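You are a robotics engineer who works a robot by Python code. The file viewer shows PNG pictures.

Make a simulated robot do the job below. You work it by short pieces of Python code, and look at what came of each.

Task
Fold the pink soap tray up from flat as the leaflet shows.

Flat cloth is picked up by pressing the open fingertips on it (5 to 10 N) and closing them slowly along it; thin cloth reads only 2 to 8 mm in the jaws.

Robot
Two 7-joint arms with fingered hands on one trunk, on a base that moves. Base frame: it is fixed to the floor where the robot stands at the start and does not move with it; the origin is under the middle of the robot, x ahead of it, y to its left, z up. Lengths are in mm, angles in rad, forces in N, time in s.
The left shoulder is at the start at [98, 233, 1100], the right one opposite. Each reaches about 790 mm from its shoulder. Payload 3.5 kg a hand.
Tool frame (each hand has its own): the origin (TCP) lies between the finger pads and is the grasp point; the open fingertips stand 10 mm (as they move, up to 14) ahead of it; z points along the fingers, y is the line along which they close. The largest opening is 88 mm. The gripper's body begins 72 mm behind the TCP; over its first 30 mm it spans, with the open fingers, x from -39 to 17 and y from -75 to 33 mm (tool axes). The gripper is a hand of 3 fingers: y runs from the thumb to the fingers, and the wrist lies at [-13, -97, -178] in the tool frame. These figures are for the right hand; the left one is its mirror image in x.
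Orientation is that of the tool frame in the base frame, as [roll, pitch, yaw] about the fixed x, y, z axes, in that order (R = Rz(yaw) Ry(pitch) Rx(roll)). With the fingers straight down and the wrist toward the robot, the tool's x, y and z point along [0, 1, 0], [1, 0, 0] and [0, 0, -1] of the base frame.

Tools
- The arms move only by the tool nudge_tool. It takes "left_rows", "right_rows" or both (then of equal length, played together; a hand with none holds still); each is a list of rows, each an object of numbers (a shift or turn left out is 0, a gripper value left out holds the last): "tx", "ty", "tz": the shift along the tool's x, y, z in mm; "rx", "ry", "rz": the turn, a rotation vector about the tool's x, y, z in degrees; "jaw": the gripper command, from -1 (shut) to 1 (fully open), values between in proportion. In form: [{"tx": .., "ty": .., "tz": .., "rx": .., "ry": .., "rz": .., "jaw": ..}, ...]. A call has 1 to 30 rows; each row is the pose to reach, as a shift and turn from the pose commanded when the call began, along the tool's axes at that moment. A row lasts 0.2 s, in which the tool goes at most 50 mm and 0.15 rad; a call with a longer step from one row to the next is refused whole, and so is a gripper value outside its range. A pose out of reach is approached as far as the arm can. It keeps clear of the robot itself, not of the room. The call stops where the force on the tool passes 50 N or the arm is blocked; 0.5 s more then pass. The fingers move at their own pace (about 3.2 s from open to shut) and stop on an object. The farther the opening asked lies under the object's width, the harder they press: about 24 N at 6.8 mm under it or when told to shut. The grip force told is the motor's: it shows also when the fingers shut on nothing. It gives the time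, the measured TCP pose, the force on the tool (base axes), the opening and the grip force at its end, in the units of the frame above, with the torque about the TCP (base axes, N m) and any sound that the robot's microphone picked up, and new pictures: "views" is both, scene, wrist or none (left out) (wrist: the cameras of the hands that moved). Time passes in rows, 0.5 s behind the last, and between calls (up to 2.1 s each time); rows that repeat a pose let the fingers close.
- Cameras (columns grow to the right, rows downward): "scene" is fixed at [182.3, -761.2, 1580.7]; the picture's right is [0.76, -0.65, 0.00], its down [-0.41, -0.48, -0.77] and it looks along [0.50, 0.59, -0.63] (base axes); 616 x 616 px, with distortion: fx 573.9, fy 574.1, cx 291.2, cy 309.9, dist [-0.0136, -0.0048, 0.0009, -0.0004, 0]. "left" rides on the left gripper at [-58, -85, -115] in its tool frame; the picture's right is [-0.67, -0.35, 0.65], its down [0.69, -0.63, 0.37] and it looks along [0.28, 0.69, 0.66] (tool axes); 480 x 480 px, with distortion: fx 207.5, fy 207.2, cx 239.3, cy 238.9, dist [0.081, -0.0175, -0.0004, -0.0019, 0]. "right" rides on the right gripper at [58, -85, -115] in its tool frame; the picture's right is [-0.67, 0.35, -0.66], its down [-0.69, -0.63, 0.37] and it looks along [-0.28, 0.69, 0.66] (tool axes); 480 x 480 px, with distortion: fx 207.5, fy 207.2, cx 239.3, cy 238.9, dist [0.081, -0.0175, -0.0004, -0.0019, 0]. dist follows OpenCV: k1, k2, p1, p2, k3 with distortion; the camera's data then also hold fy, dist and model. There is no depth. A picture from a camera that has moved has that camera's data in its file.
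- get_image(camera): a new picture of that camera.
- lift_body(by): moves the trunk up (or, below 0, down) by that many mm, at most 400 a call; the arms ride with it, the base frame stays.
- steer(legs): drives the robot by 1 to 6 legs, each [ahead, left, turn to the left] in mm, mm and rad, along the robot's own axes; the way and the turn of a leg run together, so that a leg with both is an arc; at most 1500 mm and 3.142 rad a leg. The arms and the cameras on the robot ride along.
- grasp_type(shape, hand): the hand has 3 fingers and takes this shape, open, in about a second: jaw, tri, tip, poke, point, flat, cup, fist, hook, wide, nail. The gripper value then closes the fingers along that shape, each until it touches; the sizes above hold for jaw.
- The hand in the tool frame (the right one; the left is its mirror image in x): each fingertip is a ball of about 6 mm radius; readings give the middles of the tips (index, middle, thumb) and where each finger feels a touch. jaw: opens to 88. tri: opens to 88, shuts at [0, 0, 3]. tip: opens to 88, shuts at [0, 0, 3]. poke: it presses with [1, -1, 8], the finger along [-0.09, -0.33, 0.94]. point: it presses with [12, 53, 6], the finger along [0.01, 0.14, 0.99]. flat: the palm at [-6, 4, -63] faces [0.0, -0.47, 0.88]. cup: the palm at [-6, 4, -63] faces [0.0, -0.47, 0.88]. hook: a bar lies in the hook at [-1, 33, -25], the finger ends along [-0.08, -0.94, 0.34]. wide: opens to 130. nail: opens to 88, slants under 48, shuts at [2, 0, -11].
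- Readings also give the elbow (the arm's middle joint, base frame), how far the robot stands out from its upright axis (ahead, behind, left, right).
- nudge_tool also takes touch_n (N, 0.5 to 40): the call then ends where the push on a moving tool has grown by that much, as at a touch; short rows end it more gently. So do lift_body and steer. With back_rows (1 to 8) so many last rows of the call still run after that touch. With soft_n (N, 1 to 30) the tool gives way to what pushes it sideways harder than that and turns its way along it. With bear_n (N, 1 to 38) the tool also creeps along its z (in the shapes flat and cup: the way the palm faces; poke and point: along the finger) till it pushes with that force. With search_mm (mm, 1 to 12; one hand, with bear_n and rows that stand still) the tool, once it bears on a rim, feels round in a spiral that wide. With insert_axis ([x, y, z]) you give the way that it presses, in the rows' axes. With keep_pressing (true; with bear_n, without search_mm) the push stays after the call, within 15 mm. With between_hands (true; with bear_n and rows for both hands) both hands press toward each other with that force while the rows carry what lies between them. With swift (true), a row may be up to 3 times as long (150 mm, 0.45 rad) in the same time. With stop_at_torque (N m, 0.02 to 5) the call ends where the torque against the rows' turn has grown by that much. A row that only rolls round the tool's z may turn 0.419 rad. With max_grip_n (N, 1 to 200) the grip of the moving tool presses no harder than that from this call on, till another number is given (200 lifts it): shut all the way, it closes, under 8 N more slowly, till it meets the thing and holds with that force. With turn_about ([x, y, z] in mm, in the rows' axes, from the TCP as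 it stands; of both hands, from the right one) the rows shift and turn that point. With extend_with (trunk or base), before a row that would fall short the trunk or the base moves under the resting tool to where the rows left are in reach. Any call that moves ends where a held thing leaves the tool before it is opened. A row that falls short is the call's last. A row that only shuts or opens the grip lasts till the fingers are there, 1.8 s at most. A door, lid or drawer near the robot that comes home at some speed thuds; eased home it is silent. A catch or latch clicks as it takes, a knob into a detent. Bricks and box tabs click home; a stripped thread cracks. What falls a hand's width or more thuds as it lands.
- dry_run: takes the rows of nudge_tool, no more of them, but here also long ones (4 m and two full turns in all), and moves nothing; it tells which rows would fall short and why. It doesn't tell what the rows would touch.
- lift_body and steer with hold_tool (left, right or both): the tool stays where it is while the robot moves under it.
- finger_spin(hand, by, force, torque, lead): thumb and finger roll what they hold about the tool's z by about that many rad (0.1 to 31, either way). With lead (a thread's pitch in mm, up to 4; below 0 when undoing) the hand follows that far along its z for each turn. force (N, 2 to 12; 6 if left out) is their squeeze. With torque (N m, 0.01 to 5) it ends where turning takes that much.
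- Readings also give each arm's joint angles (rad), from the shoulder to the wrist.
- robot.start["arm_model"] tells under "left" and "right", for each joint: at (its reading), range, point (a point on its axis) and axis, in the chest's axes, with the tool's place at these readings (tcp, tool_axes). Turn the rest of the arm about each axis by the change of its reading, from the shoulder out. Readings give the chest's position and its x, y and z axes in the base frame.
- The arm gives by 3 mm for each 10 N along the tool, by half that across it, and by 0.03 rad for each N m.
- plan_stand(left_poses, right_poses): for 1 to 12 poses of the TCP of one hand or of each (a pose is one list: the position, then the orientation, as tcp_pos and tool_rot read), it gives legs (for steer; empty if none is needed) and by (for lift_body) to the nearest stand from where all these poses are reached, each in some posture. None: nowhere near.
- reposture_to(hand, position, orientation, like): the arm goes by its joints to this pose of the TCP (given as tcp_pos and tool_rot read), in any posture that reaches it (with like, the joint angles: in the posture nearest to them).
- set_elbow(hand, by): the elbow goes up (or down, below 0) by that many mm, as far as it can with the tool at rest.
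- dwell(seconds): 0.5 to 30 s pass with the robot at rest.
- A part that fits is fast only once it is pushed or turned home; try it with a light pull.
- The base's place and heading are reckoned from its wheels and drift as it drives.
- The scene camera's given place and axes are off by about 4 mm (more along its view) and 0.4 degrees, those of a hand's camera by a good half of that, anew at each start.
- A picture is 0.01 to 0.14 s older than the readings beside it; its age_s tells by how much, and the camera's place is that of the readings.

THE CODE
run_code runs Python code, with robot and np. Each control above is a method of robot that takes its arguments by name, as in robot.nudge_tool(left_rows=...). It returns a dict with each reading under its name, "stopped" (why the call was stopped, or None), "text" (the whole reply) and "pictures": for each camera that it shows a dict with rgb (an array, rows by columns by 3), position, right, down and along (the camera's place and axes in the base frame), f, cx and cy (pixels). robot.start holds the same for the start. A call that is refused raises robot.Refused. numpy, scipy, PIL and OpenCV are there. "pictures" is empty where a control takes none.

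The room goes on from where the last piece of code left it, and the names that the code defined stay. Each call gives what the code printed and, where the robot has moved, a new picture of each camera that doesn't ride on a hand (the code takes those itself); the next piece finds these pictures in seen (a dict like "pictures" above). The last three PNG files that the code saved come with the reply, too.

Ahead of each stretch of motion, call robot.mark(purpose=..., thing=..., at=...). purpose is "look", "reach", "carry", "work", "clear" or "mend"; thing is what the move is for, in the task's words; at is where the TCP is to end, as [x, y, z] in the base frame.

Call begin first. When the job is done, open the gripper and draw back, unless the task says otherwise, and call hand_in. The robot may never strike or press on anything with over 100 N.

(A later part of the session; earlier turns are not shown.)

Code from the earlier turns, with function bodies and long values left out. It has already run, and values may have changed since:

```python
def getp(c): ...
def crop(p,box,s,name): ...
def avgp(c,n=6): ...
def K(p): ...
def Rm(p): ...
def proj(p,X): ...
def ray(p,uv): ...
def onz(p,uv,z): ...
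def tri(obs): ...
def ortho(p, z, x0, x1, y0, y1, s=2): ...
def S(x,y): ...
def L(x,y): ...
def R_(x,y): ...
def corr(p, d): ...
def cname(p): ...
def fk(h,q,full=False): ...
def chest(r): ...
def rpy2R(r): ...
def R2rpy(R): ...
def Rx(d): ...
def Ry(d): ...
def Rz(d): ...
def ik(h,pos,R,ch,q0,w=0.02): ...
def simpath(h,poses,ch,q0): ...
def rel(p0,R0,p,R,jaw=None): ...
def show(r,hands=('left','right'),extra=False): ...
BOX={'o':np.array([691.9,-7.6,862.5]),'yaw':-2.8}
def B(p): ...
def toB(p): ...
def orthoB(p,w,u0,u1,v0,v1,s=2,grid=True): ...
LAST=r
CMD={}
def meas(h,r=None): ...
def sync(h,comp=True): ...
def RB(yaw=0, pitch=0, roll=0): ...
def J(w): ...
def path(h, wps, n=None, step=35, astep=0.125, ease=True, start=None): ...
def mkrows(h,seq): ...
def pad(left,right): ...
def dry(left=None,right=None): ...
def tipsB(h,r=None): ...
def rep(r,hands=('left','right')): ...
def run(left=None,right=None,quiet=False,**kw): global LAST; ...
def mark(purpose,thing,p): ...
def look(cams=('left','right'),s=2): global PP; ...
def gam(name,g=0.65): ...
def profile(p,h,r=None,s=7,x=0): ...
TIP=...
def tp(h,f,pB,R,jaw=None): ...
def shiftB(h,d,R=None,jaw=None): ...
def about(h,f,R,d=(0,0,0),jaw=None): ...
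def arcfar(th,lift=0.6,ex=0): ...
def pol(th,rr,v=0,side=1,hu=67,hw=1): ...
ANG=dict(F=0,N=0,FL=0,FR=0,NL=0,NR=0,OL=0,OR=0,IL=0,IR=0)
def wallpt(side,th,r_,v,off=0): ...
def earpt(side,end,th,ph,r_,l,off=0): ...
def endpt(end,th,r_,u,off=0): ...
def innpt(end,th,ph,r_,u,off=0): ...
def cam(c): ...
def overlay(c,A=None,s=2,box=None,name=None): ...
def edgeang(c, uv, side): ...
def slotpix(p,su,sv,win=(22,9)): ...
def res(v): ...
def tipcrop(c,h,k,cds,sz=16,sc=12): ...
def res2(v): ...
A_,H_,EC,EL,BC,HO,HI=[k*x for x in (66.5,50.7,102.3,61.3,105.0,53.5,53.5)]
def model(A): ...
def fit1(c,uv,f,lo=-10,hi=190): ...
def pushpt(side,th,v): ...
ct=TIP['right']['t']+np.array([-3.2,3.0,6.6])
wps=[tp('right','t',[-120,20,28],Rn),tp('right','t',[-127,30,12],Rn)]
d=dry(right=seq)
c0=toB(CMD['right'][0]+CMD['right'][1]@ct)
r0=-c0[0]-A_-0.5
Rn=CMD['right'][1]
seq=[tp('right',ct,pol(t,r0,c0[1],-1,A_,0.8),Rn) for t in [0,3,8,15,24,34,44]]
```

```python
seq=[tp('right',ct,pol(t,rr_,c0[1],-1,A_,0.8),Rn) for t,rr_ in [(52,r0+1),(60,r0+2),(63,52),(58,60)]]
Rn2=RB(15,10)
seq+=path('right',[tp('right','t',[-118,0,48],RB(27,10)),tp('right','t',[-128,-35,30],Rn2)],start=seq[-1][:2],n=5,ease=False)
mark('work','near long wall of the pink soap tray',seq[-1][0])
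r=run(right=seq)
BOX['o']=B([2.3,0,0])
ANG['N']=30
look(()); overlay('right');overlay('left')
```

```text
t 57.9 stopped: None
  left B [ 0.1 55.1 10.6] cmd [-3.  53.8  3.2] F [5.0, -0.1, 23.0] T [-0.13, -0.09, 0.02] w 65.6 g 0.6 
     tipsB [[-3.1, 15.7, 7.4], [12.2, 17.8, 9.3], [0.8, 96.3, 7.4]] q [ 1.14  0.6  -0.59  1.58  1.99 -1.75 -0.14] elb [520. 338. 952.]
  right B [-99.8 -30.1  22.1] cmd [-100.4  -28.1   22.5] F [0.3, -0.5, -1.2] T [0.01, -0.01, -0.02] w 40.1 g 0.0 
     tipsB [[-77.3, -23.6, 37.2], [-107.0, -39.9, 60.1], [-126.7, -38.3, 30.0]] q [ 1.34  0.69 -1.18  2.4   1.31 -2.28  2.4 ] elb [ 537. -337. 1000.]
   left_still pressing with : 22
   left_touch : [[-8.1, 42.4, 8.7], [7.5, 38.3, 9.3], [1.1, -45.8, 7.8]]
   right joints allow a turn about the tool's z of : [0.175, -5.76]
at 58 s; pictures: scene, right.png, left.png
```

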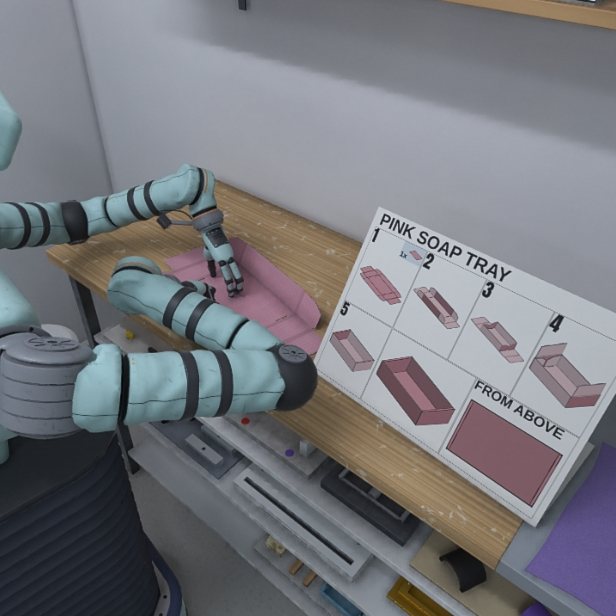

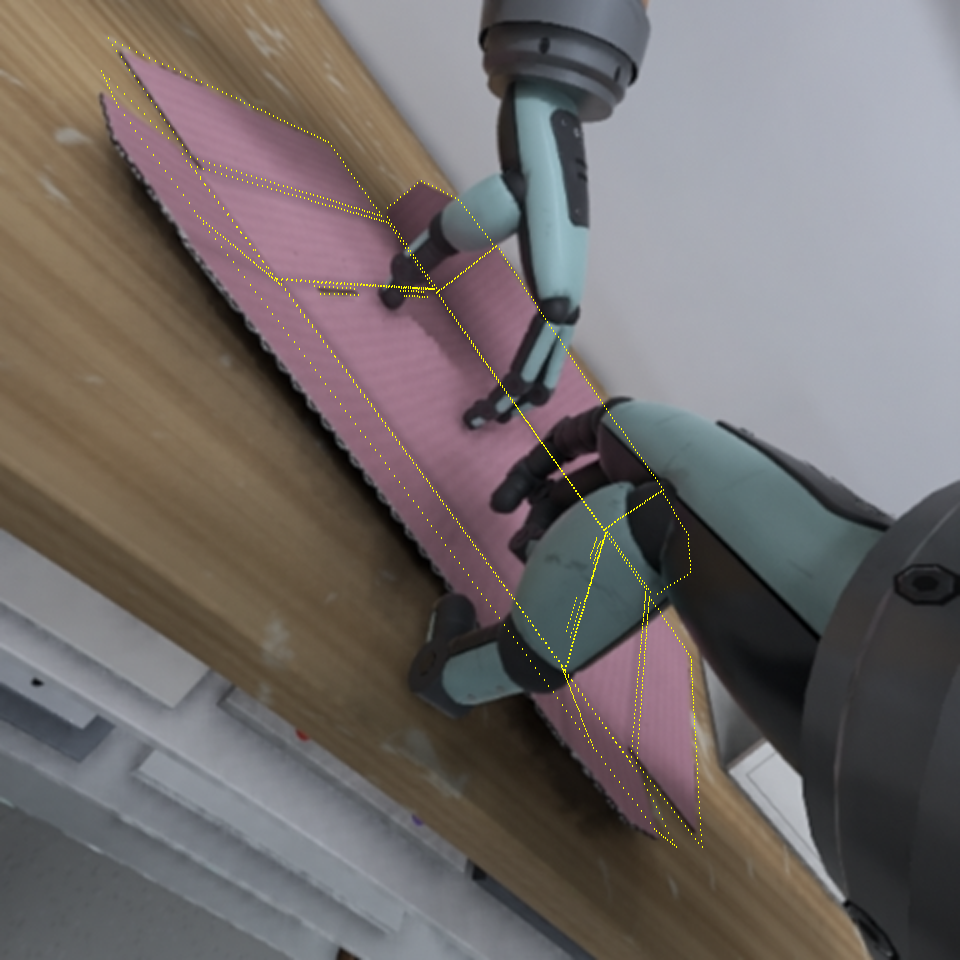

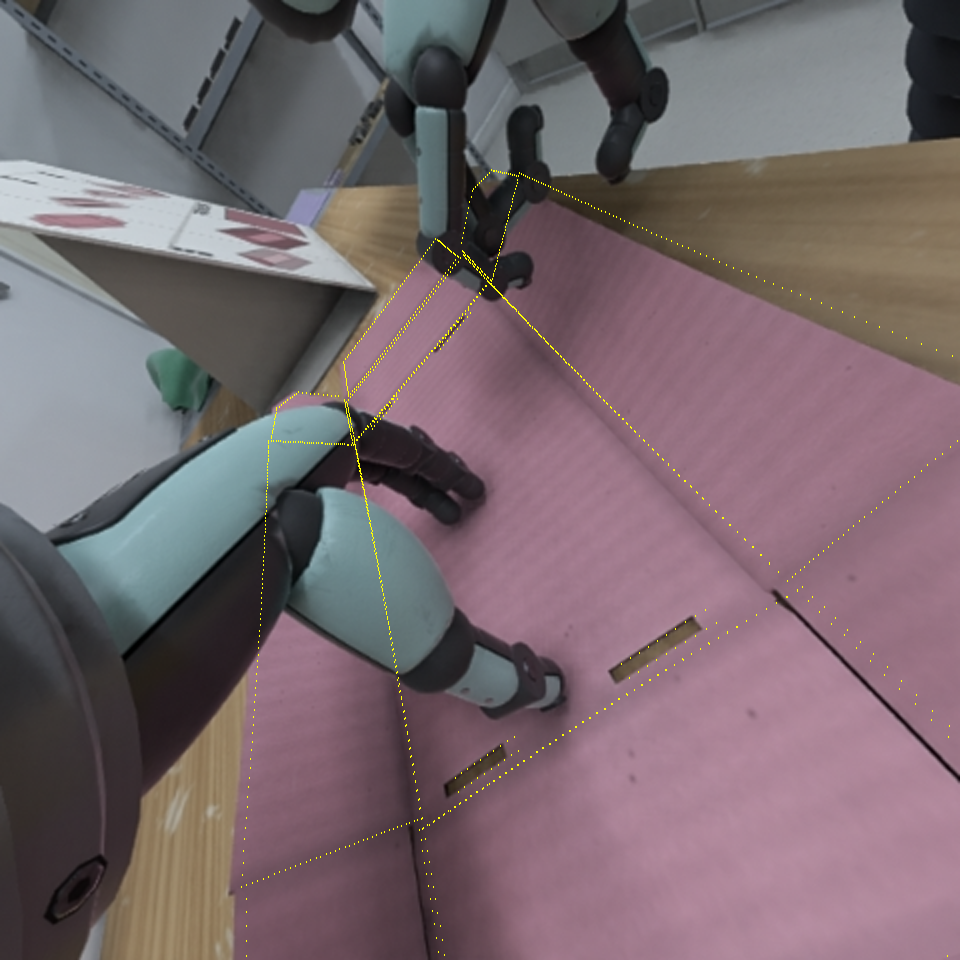

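```python
print(fit1('right',(103,93),lambda t:earpt(-1,1,t,0,33.5,EL)),edgeang('right',(300,384),-1),edgeang('right',(400,518),-1))
Rn2=RB(15,8)
pts_=[[-128,-42,17],[-125,-44,8.7],[-117,-45,8.2],[-110,-45,9]]+[wallpt(-1,t,42,-45,7) for t in [28,40,54,68,82,96,110,123]]
Rs=[Rn2]*8+[RB(15,p_) for p_ in (7,5,3,1)]
seq=[tp('right','t',p_,R__) for p_,R__ in zip(pts_,Rs)]
seq2=[tp('right','t',wallpt(-1,t,42,-47,7.5),RB(15,1)) for t in [134,144,153,160]]
d=dry(right=seq+seq2); print(d)
if 'every row' in d:
    mark('work','near long wall of the pink soap tray',seq2[-1][0])
    r=run(right=seq+seq2[:1])
    r=run(right=seq2[1:],touch_n=6)
    ANG['N']=158
    look(()); overlay('right');overlay('left')
```

```text
(np.float64(21.5), np.float64(8.3)) [-115.1, 22.8] [-114.3, 22.3]
every row is in reach
t 61.0 stopped: None
  left B [-2.3 55.1 10.6] cmd [-5.3 53.8  3.2] F [4.5, -0.5, 22.7] T [-0.18, -0.09, 0.05] w 65.6 g 0.5 
     tipsB [[-5.5, 15.7, 7.4], [9.8, 17.8, 9.3], [-1.6, 96.3, 7.4]] q [ 1.14  0.6  -0.59  1.58  1.99 -1.75 -0.14] elb [520. 338. 952.]
  right B [-17.  -42.   24.3] cmd [-17.5 -40.5  24.8] F [-1.8, 1.3, 1.3] T [-0.01, 0.01, -0.04] w 40.5 g 0.0 
     tipsB [[7.5, -34.9, 35.4], [-18.1, -50.3, 63.3], [-43.1, -47.5, 35.1]] q [ 1.34  0.77 -1.03  2.08  1.36 -1.91  1.9 ] elb [ 535. -357. 1019.]
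   left_still pressing with : 22
   left_touch : [[-8.2, 42.6, 8.8], [7.9, 37.8, 9.3], [1.4, -45.5, 8.4]]
   right_touch : [None, None, [-1.6, -21.9, -5.0]]
   right joints allow a turn about the tool's z of : [0.698, -2.618]
t 62.2 stopped: stopped in row 3 (right hand): the force on the tool changed by as much as was asked; the commanded pose now lies on the row's line, as far along as the tool got
  left B [-2.4 55.1 10.6] cmd [-5.3 53.8  3.2] F [4.8, 1.1, 22.0] T [-0.18, -0.09, 0.03] w 65.6 g 1.0 
     tipsB [[-5.0, 16.5, 8.4], [9.7, 17.8, 9.3], [-1.7, 96.3, 7.4]] q [ 1.14  0.6  -0.59  1.57  1.99 -1.75 -0.14] elb [519. 334. 954.]
  right B [-11.1 -41.8  21.5] cmd [-10.7 -41.8  20.8] F [-2.7, 0.4, 2.3] T [-0.01, 0.04, -0.04] w 41.1 g 0.0 
     tipsB [[13.4, -34.6, 32.6], [-12.1, -50.0, 60.5], [-37.9, -47.7, 32.4]] q [ 1.34  0.76 -1.02  2.06  1.34 -1.89  1.87] elb [ 533. -359. 1018.]
   left_still pressing with : 22
   left_touch : [[-8.3, 42.4, 9.6], [7.1, 37.6, 8.6], [2.0, -46.3, 7.6]]
   right_touch : [None, None, [-1.9, -22.7, -4.7]]
   right joints allow a turn about the tool's z of : [0.698, -2.618]
   stopped in row 3 (right hand) : the force on the tool changed by as much as was asked; the commanded pose now lies on the row's line, as far along as the tool got
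at 62 s; pictures: scene, right.png, left.png
```

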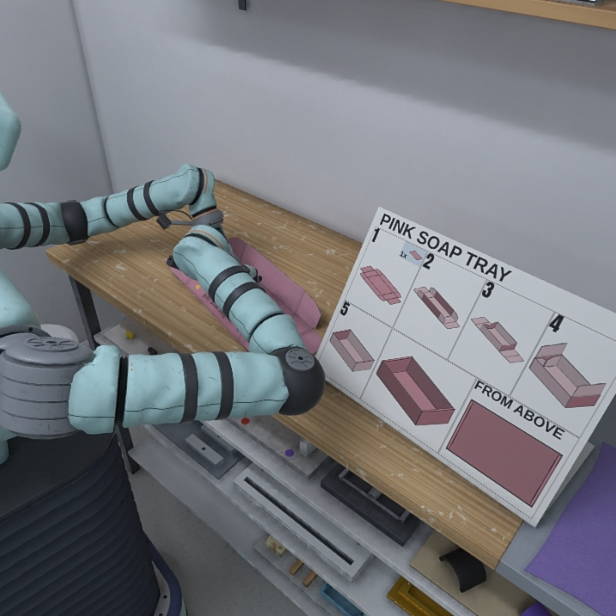

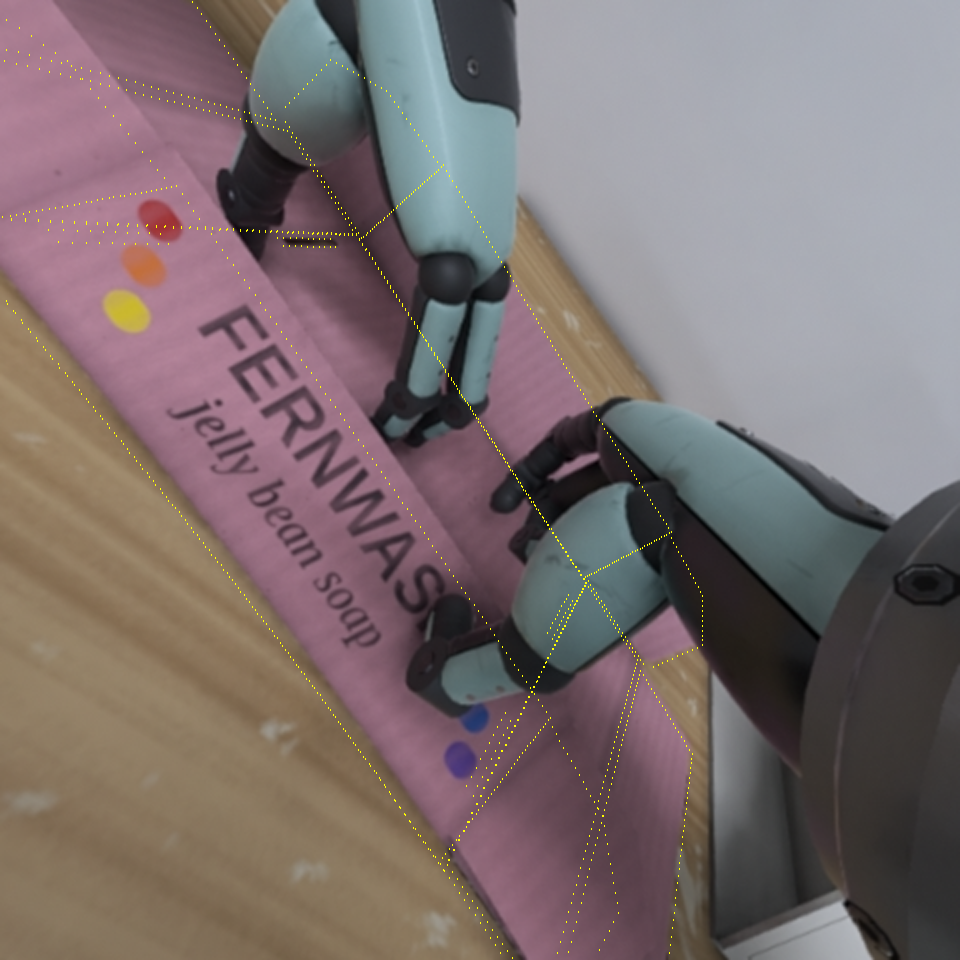

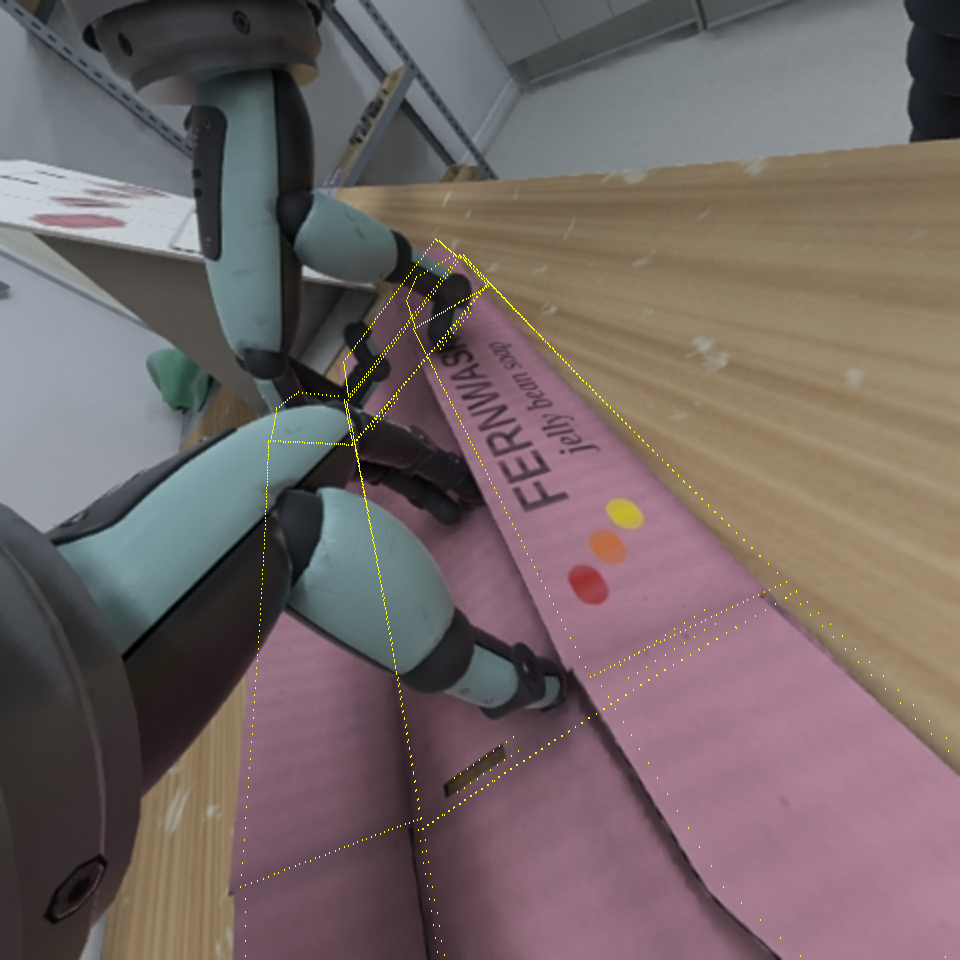

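```python
r=robot.dwell(seconds=4); LAST=r; print(r['right_mean force'],r['right_force'])
Rn2=RB(15,1)
seq=path('right',[tp('right','t',[-58,-48,45],Rn2),tp('right','t',[-78,-52,51],Rn2),tp('right','t',[-86,-60,64],Rn2)],n=6,ease=False)
mark('clear','near long wall of the pink soap tray',seq[-1][0])
r=run(right=seq)
ANG['N']=68
look(()); overlay('right');overlay('left')
```

```text
[-3.98, -0.52, 3.01] [-3.1, -0.2, 3.2]
t 67.9 stopped: None
  left B [-2.3 55.1 10.6] cmd [-5.3 53.8  3.2] F [4.4, 0.4, 23.5] T [-0.21, -0.08, 0.03] w 65.6 g 0.8 
     tipsB [[-6.4, 15.6, 7.8], [9.8, 17.8, 9.3], [-1.6, 96.3, 7.4]] q [ 1.14  0.6  -0.59  1.58  1.99 -1.75 -0.14] elb [519. 336. 952.]
  right B [-60.1 -52.5  52.9] cmd [-59.9 -53.5  52.2] F [-0.2, 0.3, 0.5] T [-0.01, 0.03, -0.02] w 40.3 g 0.1 
     tipsB [[-35.6, -45.3, 63.9], [-61.1, -60.5, 92.0], [-85.2, -59.2, 64.9]] q [ 1.42  0.84 -1.04  2.26  1.52 -2.04  2.1 ] elb [ 538. -370. 1048.]
   left_still pressing with : 22
   left_touch : [[-8.0, 42.8, 9.2], [7.5, 38.0, 9.0], [1.5, -45.8, 9.0]]
   right joints allow a turn about the tool's z of : [0.698, -2.618]
at 68 s; pictures: scene, right.png, left.png
```

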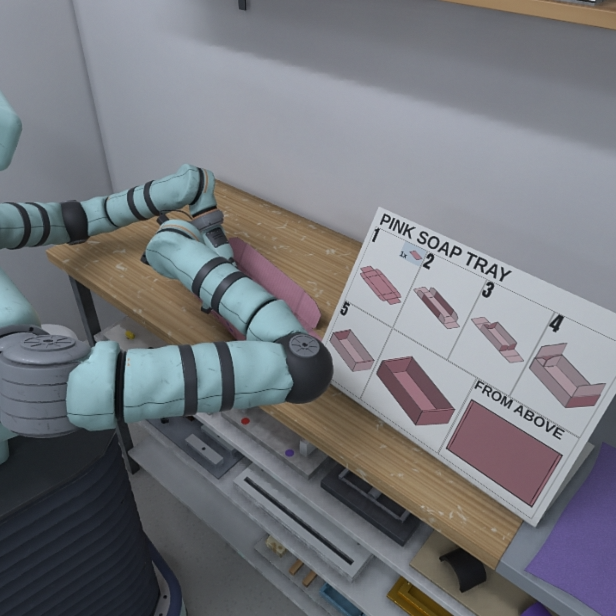

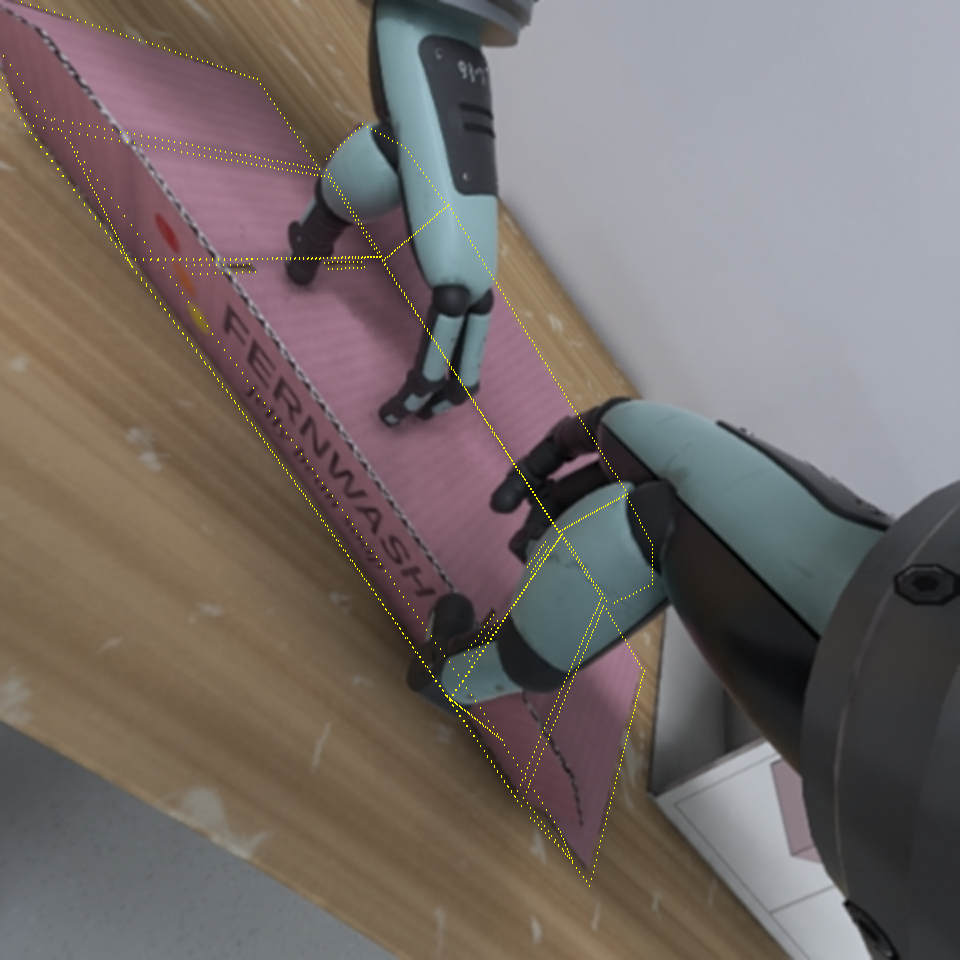

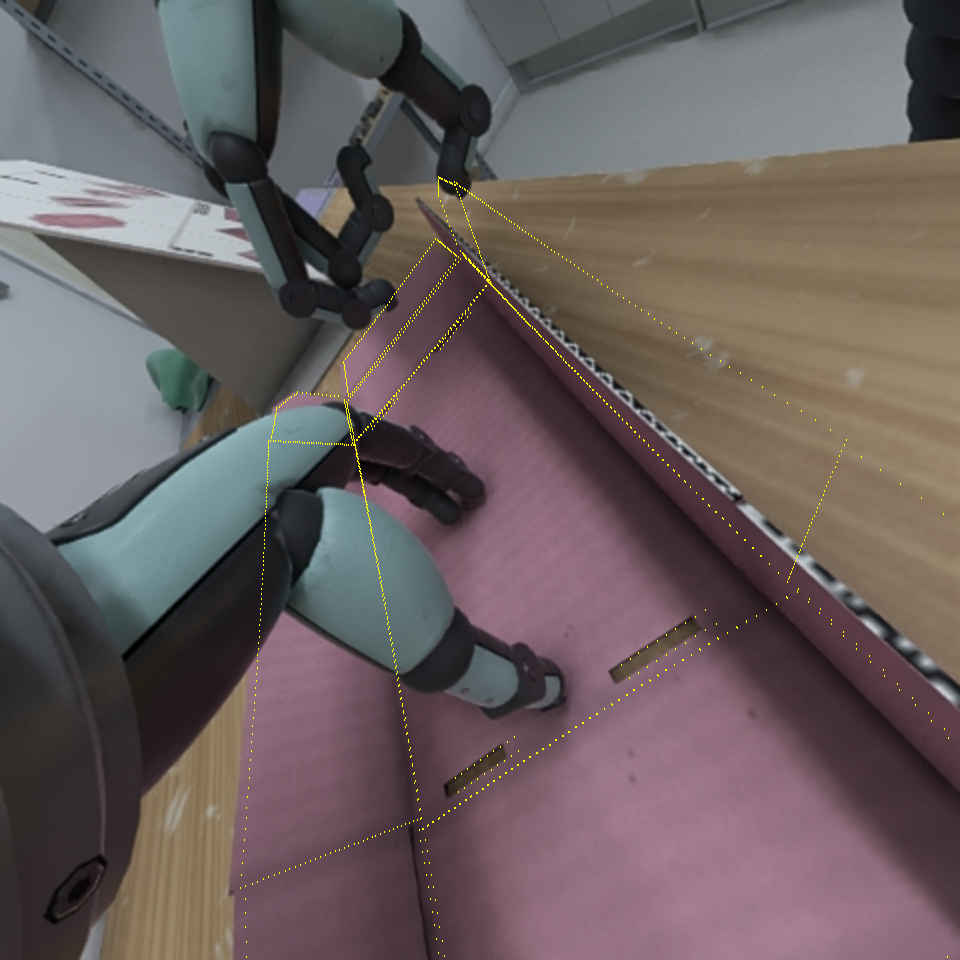

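```python
print('near',edgeang('right',(300,370),-1),edgeang('left',(660,425),-1))
ANG['N']=85
I88=np.array([0.3,48.3,1.6]); T88=np.array([-0.1,-49.7,1.7])
Rf=RB(30,-3.5)
wps=[(B([-30,-55,68]),RB(20,-1),1),tp('right',I88,[92,-18,62],Rf,1),tp('right',I88,[106,-14,52],Rf,1),tp('right',I88,[105,-12,39],Rf,1)]
seq=path('right',wps,step=24)
mark('mend','far long wall of the pink soap tray',seq[-1][0])
r=run(right=seq,quiet=True); print(r['right_fingertips'],r['right_force'])
seq=[tp('right',I88,p_,Rf) for p_ in [[95,-12,40],[84,-12,42],[73,-12,43],[62,-12,42]]+[wallpt(1,t,42,-12,6.5) for t in (122,132)]]
seq2=[tp('right',I88,wallpt(1,t,42,-12,6.5),Rf) for t in (138,143,148,153)]
mark('work','far long wall of the pink soap tray',seq2[1][0])
r=run(right=seq,quiet=True); rep(r,('right',))
r=run(right=seq2,touch_n=4,quiet=True); rep(r,('right',))
ANG['F']=142
look(()); overlay('right');overlay('left')
```

```text
near [-160.2, 85.1] [-78.5, 85.8]
[[-0.1, 46.2, 2.7], [-7.5, -2.6, -39.1], [0.1, -49.7, 0.8]] [-0.2, -0.1, 0.4]
t 71.9 stopped: None
  right B [  4.5 -35.7  41.1] cmd [  2.6 -36.3  41.3] F [2.2, 0.4, 0.5] T [-0.02, -0.05, -0.06] w 82.1 g 0.0 
     tipsB [[47.7, -11.2, 37.1], [8.2, -42.2, 80.3], [-38.5, -60.5, 43.5]] q [ 1.33  0.76 -0.9   1.94  1.47 -1.76  1.43] elb [ 534. -355. 1019.]
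   left_still pressing with : 22
   left_touch : [[-8.2, 41.5, 9.5], [6.2, 37.2, 8.3], [0.6, -46.3, 8.7]]
   right_touch : [[2.5, 48.2, 3.4], None, None]
   right joints allow a turn about the tool's z of : [1.745, -2.094]
t 73.6 stopped: stopped in row 4 (right hand): the force on the tool changed by as much as was asked; the commanded pose now lies on the row's line, as far along as the tool got
  right B [ -4.5 -35.4  36.3] cmd [ -5.  -35.3  35.5] F [3.2, -0.7, 2.5] T [0.05, -0.13, -0.12] w 81.4 g 0.0 
     tipsB [[38.8, -10.9, 32.7], [-1.0, -42.1, 75.5], [-47.5, -60.1, 38.3]] q [ 1.32  0.76 -0.92  1.97  1.45 -1.76  1.46] elb [ 531. -358. 1015.]
   left_still pressing with : 22
   left_touch : [[-8.3, 41.4, 8.8], [7.2, 37.7, 9.0], [2.1, -45.8, 7.9]]
   right_touch : [[1.3, 48.5, 4.4], None, None]
   right joints allow a turn about the tool's z of : [1.745, -2.094]
   stopped in row 4 (right hand) : the force on the tool changed by as much as was asked; the commanded pose now lies on the row's line, as far along as the tool got
at 75 s; pictures: scene, right.png, left.png
```

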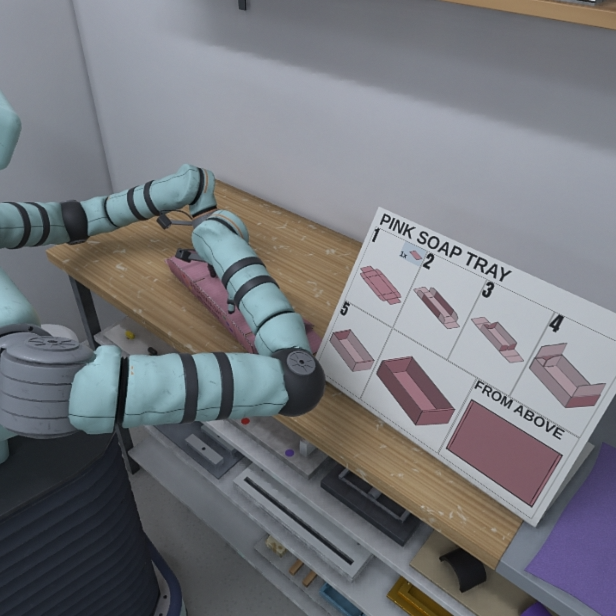

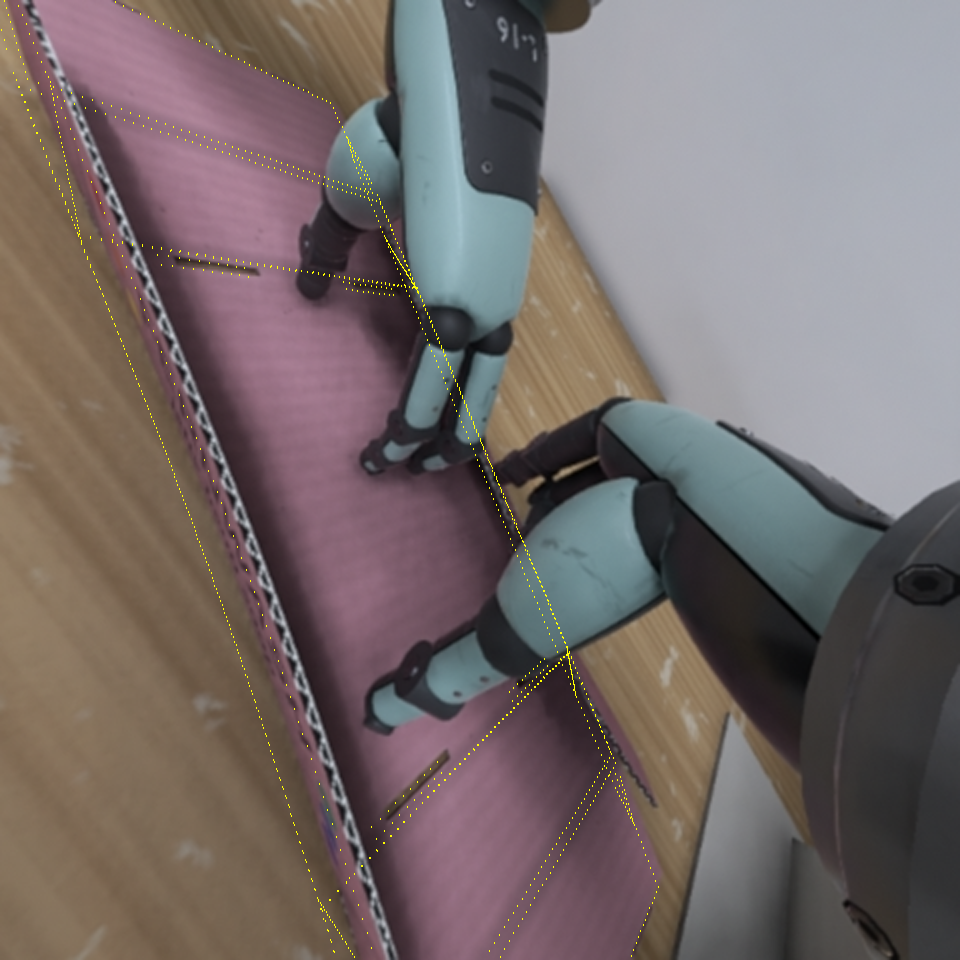

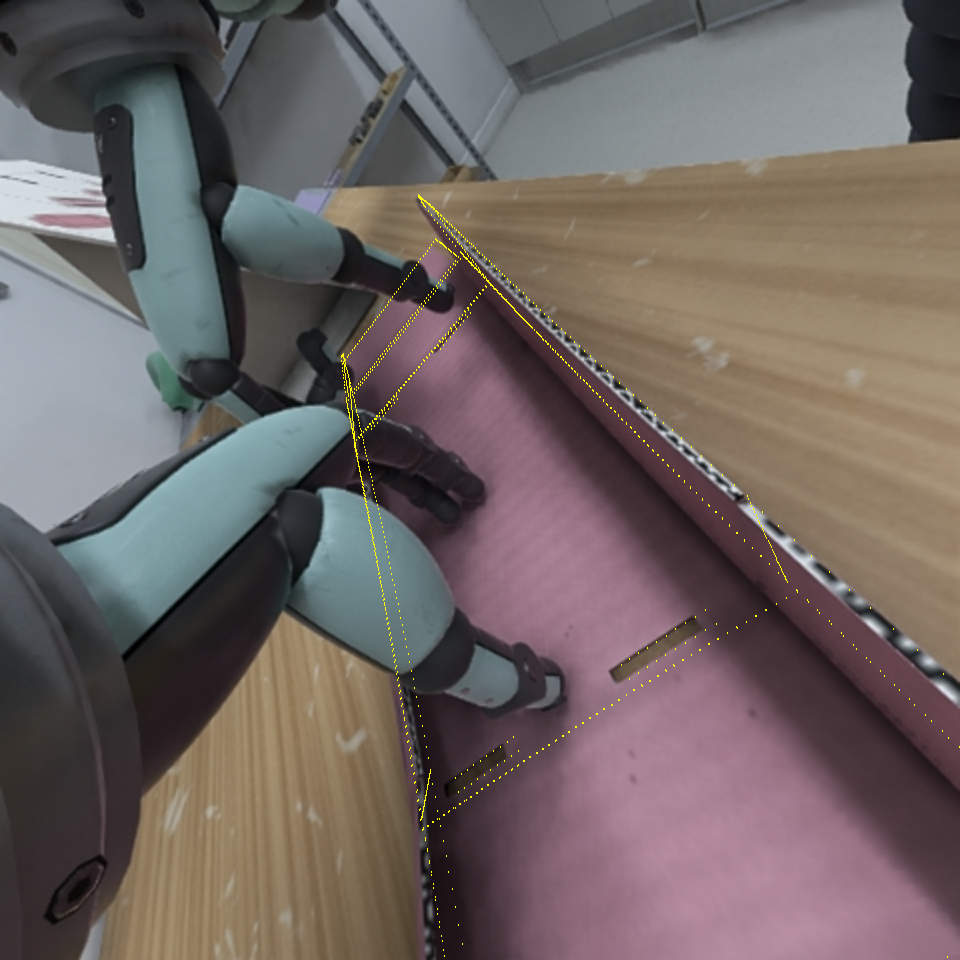

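```python
r=robot.dwell(seconds=5); LAST=r; print(r['right_mean force'],r['right_force'])
seq=path('right',[tp('right',I88,[58,-12,45],Rf),tp('right',I88,[77,-16,51],Rf),tp('right',I88,[86,-28,63],Rf)],n=6,ease=False)
mark('clear','far long wall of the pink soap tray',seq[-1][0])
r=run(right=seq)
print(r['right_fingertips'])
ANG['F']=86
look(()); overlay('right');overlay('left')
```

```text
[1.75, -1.74, 2.42] [1.5, -2.0, 1.9]
t 81.7 stopped: None
  left B [-2.3 55.  10.6] cmd [-5.3 53.8  3.2] F [4.4, 1.2, 22.8] T [-0.22, -0.1, 0.02] w 65.5 g 0.2 
     tipsB [[-6.4, 15.5, 7.8], [9.5, 17.6, 8.3], [-1.6, 96.2, 7.4]] q [ 1.13  0.6  -0.59  1.58  1.99 -1.75 -0.14] elb [518. 337. 955.]
  right B [ 44.5 -51.6  68.4] cmd [ 44.5 -52.3  67.5] F [0.6, 0.0, 0.0] T [0.0, 0.03, -0.02] w 82.6 g 0.0 
     tipsB [[87.6, -26.4, 62.5], [48.3, -58.2, 107.6], [1.5, -76.6, 70.9]] q [ 1.38  0.78 -0.85  1.79  1.54 -1.72  1.27] elb [ 538. -359. 1033.]
   left_still pressing with : 22
   left_touch : [[-7.9, 42.8, 9.4], [7.3, 38.3, 9.6], [1.1, -46.2, 7.4]]
   right joints allow a turn about the tool's z of : [1.92, -1.92]
[[0.0, 50.2, 2.6], [-7.5, -2.6, -39.1], [0.1, -49.7, 0.8]]
at 82 s; pictures: scene, right.png, left.png
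```

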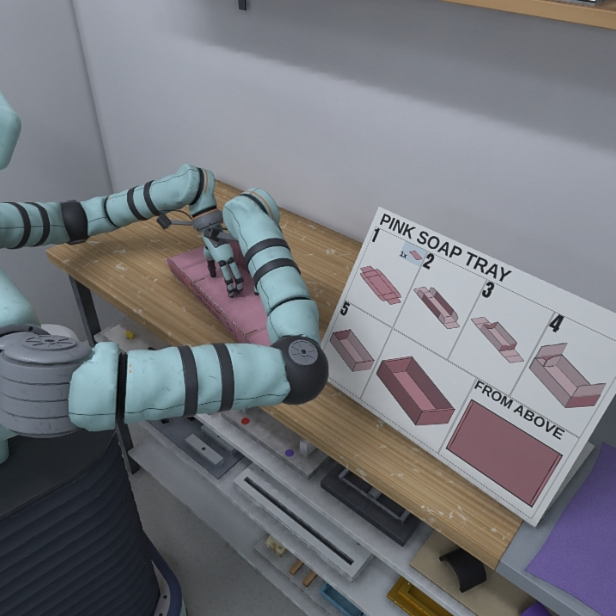

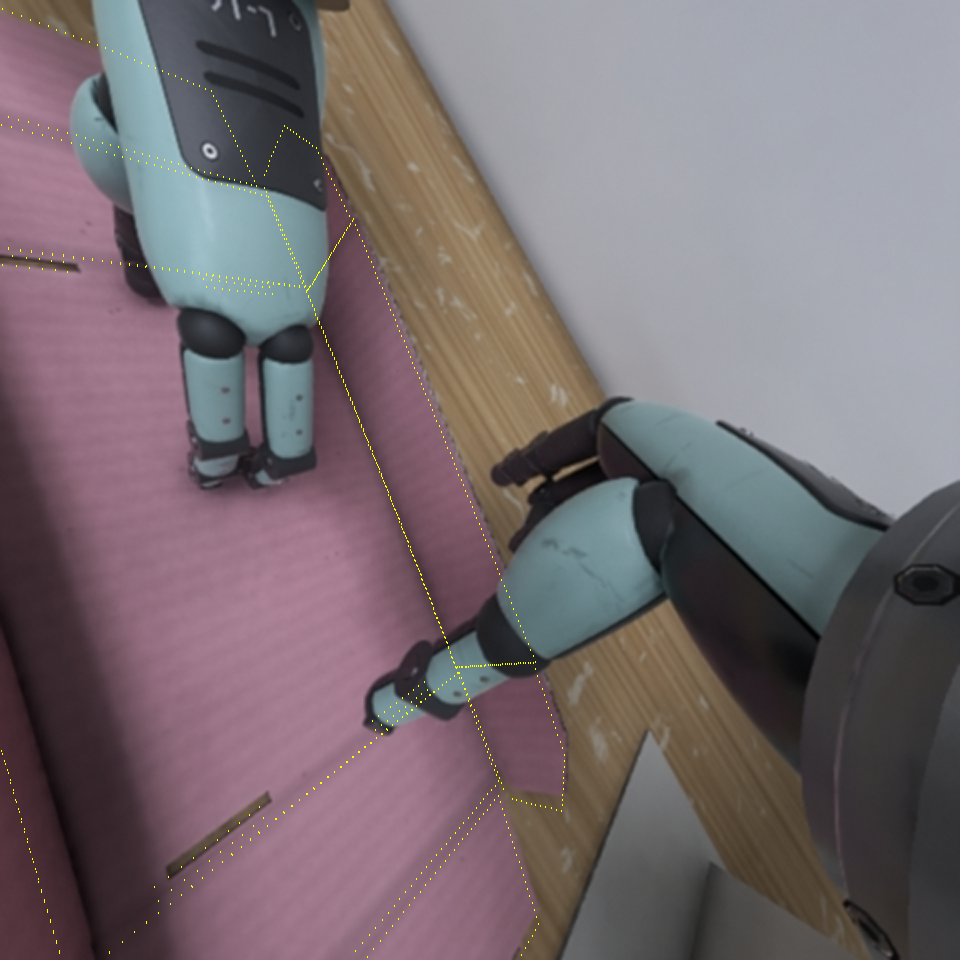

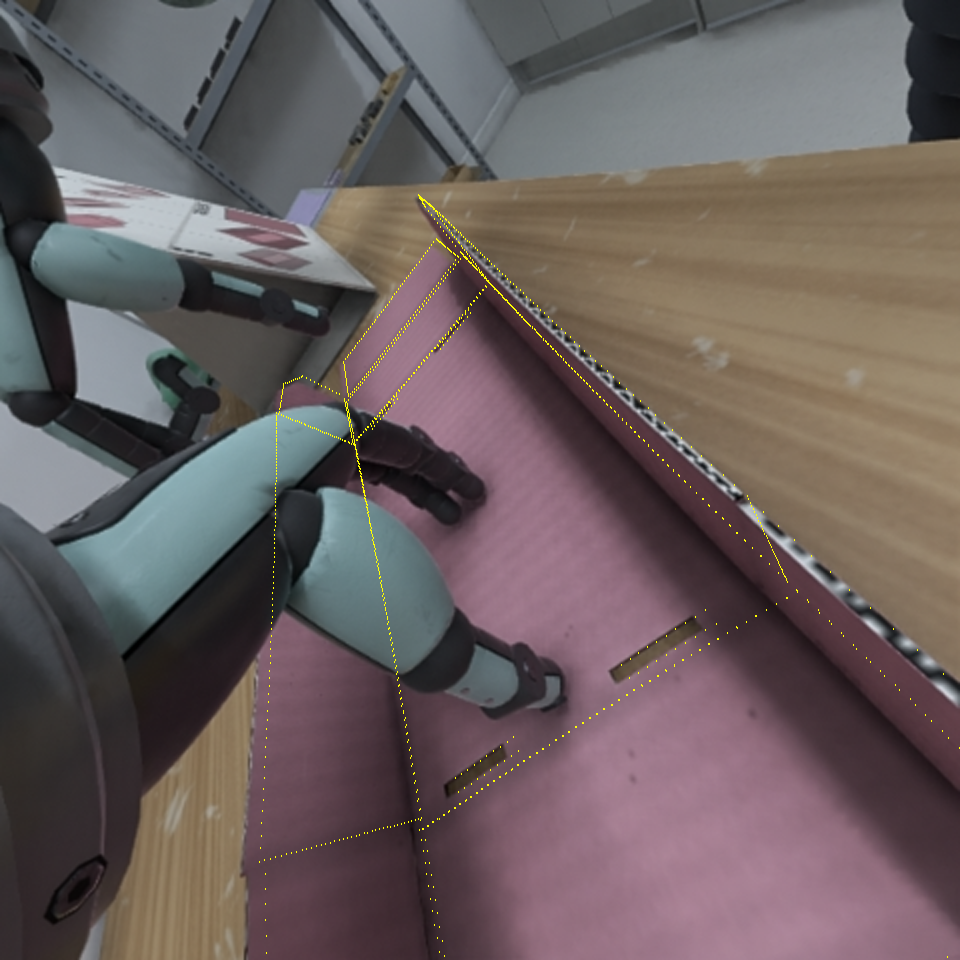

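```python
ANG['F']=82
I88=np.array([0,49.3,2.3]); T88=np.array([0,-49.7,1.0])
wps=[tp('right',I88,[89,-115,58],RB(15,-7)),tp('right',I88,[87,-140,37],RB(10,-15))]
s1=path('right',wps,step=28)
wps=[tp('right',I88,[62,-147,35],RB(10,-16)),tp('right',I88,[38,-141,34],RB(10,-16)),tp('right',I88,[20,-127,34],RB(10,-16)),tp('right',I88,[13,-116,34],RB(11,-15)),tp('right',I88,[13,-115,35],RB(12,-2))]
s2=path('right',wps,step=17,start=s1[-1][:2],ease=False)
d=dry(right=s1+s2); print(len(s1),len(s2),d)
if 'every row' in d:
    mark('work','right ears of the pink soap tray',s2[-1][0])
    r=run(right=s1+s2)
    ANG['FR']=85
    look(()); overlay('right');overlay('left')
```

```text
6 7 every row is in reach
t 84.7 stopped: None
  left B [-2.4 54.8 10.6] cmd [-5.3 53.8  3.2] F [4.2, 0.9, 23.1] T [-0.22, -0.08, 0.03] w 65.5 g 0.7 
     tipsB [[-6.5, 15.3, 7.8], [9.2, 18.3, 9.1], [-1.7, 96.0, 7.4]] q [ 1.13  0.6  -0.59  1.57  1.99 -1.75 -0.14] elb [519. 332. 955.]
  right B [ -33.3 -125.6   37.6] cmd [ -35.1 -125.2   39. ] F [0.9, -0.4, 0.1] T [0.02, 0.0, -0.01] w 82.6 g 0.0 
     tipsB [[15.2, -115.3, 35.0], [-33.1, -133.1, 76.8], [-81.9, -136.0, 38.4]] q [ 1.27  1.04 -0.95  2.26  1.48 -1.87  1.88] elb [ 493. -429. 1041.]
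   left_still pressing with : 22
   left_touch : [[-8.3, 42.7, 8.4], [6.8, 37.7, 8.7], [0.4, -46.2, 8.0]]
   right_touch : [[6.3, 50.1, -2.5], None, None]
   right joints allow a turn about the tool's z of : [0.698, -2.443]
at 85 s; pictures: scene, right.png, left.png
```

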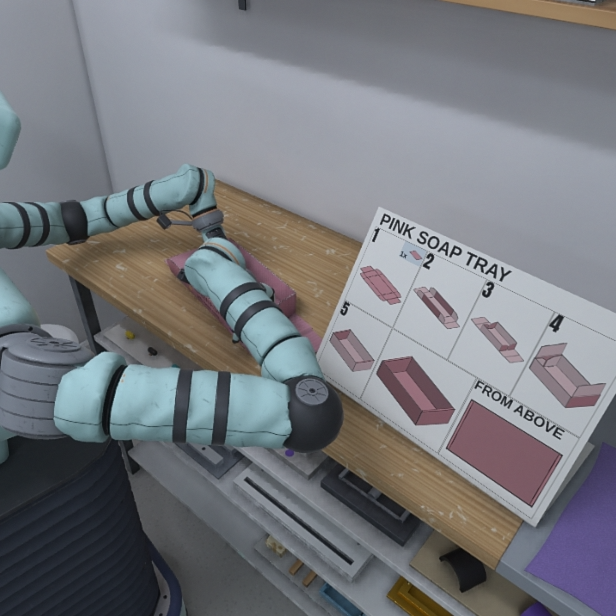

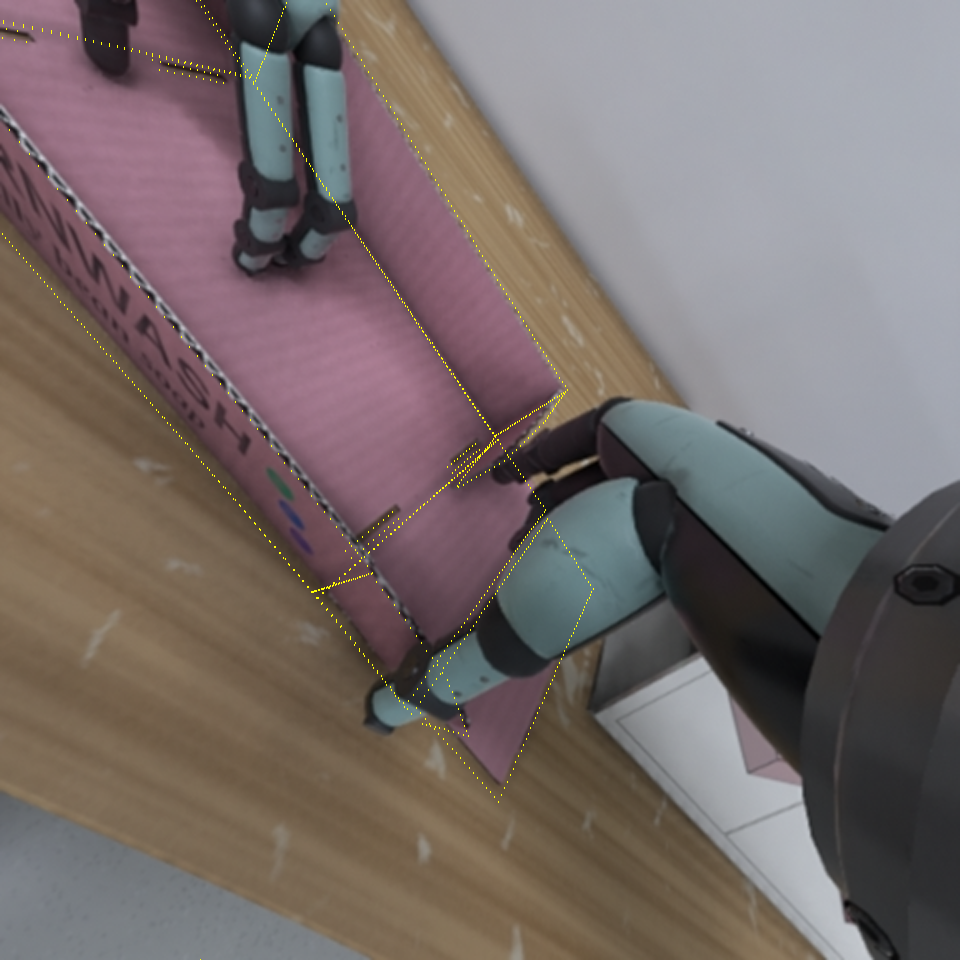

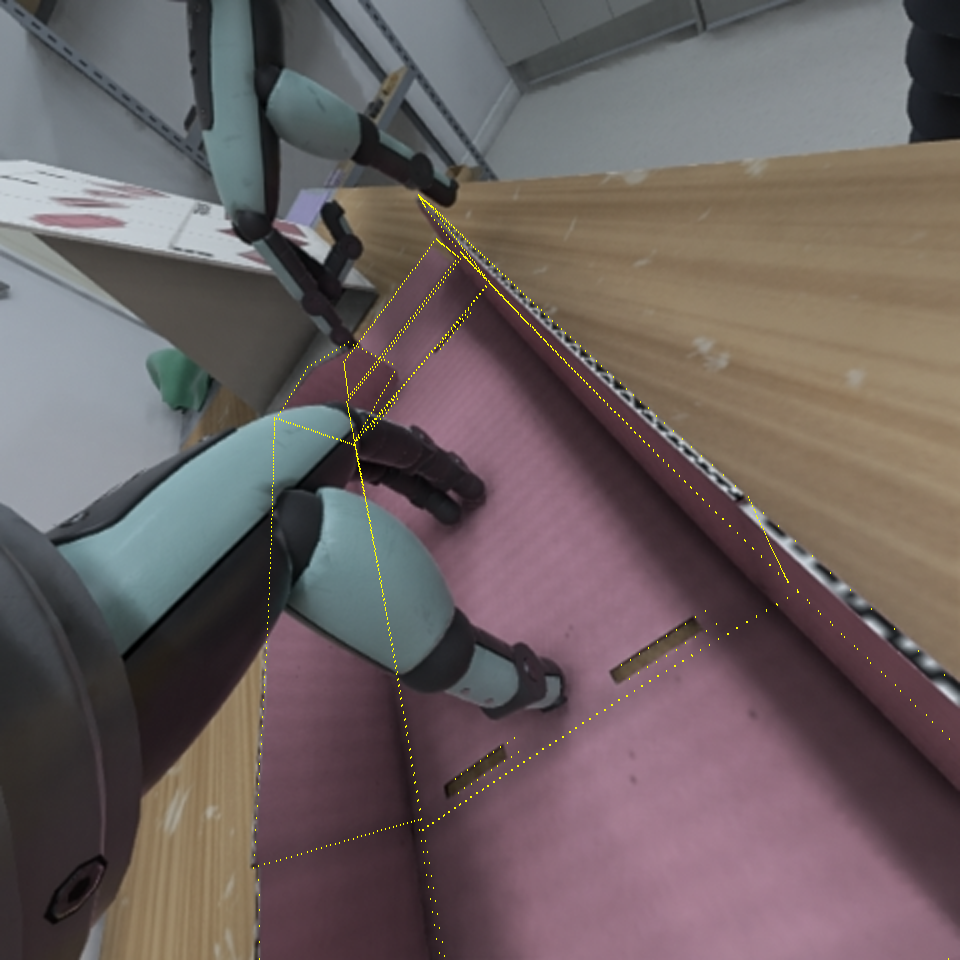

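```python
wps=[(B([-14,-128,38]),RB(10,-1),J(68)),(B([0,-120,38]),RB(4,0),J(68)),(B([0,-104,38]),RB(0,0),J(68)),(B([0,-90,38]),RB(0,0),J(68))]
seq=path('right',wps,n=8,ease=False)
mark('work','right ears of the pink soap tray',B([0,-80,38]))
r=run(right=seq,quiet=True); rep(r,('right',))
r=run(right=path('right',[(B([0,-79,38]),RB(0,0))],n=3,ease=False),touch_n=3,quiet=True); rep(r,('right',))
ANG['FR']=ANG['NR']=135
look(()); overlay('right');overlay('left')
```

```text
t 86.8 stopped: None
  right B [ -2.1 -96.2  38.3] cmd [  0. -90.  38.] F [-12.1, -14.5, 3.9] T [-0.05, 0.17, 0.37] w 71.0 g 11.9 
     tipsB [[20.0, -94.6, 34.8], [-3.7, -102.8, 87.9], [-43.1, -116.1, 39.6]] q [ 1.38  0.88 -1.03  2.09  1.5  -2.04  2.13] elb [ 529. -386. 1042.]
   left_still pressing with : 22
   left_touch : [[-6.5, 41.5, 9.3], [6.8, 36.6, 10.3], None]
   right_touch : [[8.6, 33.4, -16.6], None, [-18.3, -38.8, -0.5]]
   right joints allow a turn about the tool's z of : [0.524, -2.618]
t 88.2 stopped: stopped in row 3 (right hand): the force on the tool changed by as much as was asked; the commanded pose now lies on the row's line, as far along as the tool got
  right B [ -3.  -86.7  40.2] cmd [ -1.7 -85.   39.1] F [-10.2, -10.6, 3.9] T [-0.06, 0.12, 0.33] w 70.7 g 10.8 
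     tipsB [[21.1, -84.6, 36.9], [-4.3, -93.3, 89.8], [-44.7, -105.4, 40.8]] q [ 1.4   0.86 -1.04  2.07  1.51 -2.06  2.15] elb [ 529. -378. 1043.]
   left_still pressing with : 22
   left_touch : [None, [7.0, 36.9, 8.7], None]
   right_touch : [None, None, [-15.2, -38.5, 1.1]]
   right joints allow a turn about the tool's z of : [0.524, -2.793]
   stopped in row 3 (right hand) : the force on the tool changed by as much as was asked; the commanded pose now lies on the row's line, as far along as the tool got
at 88 s; pictures: scene, right.png, left.png
```

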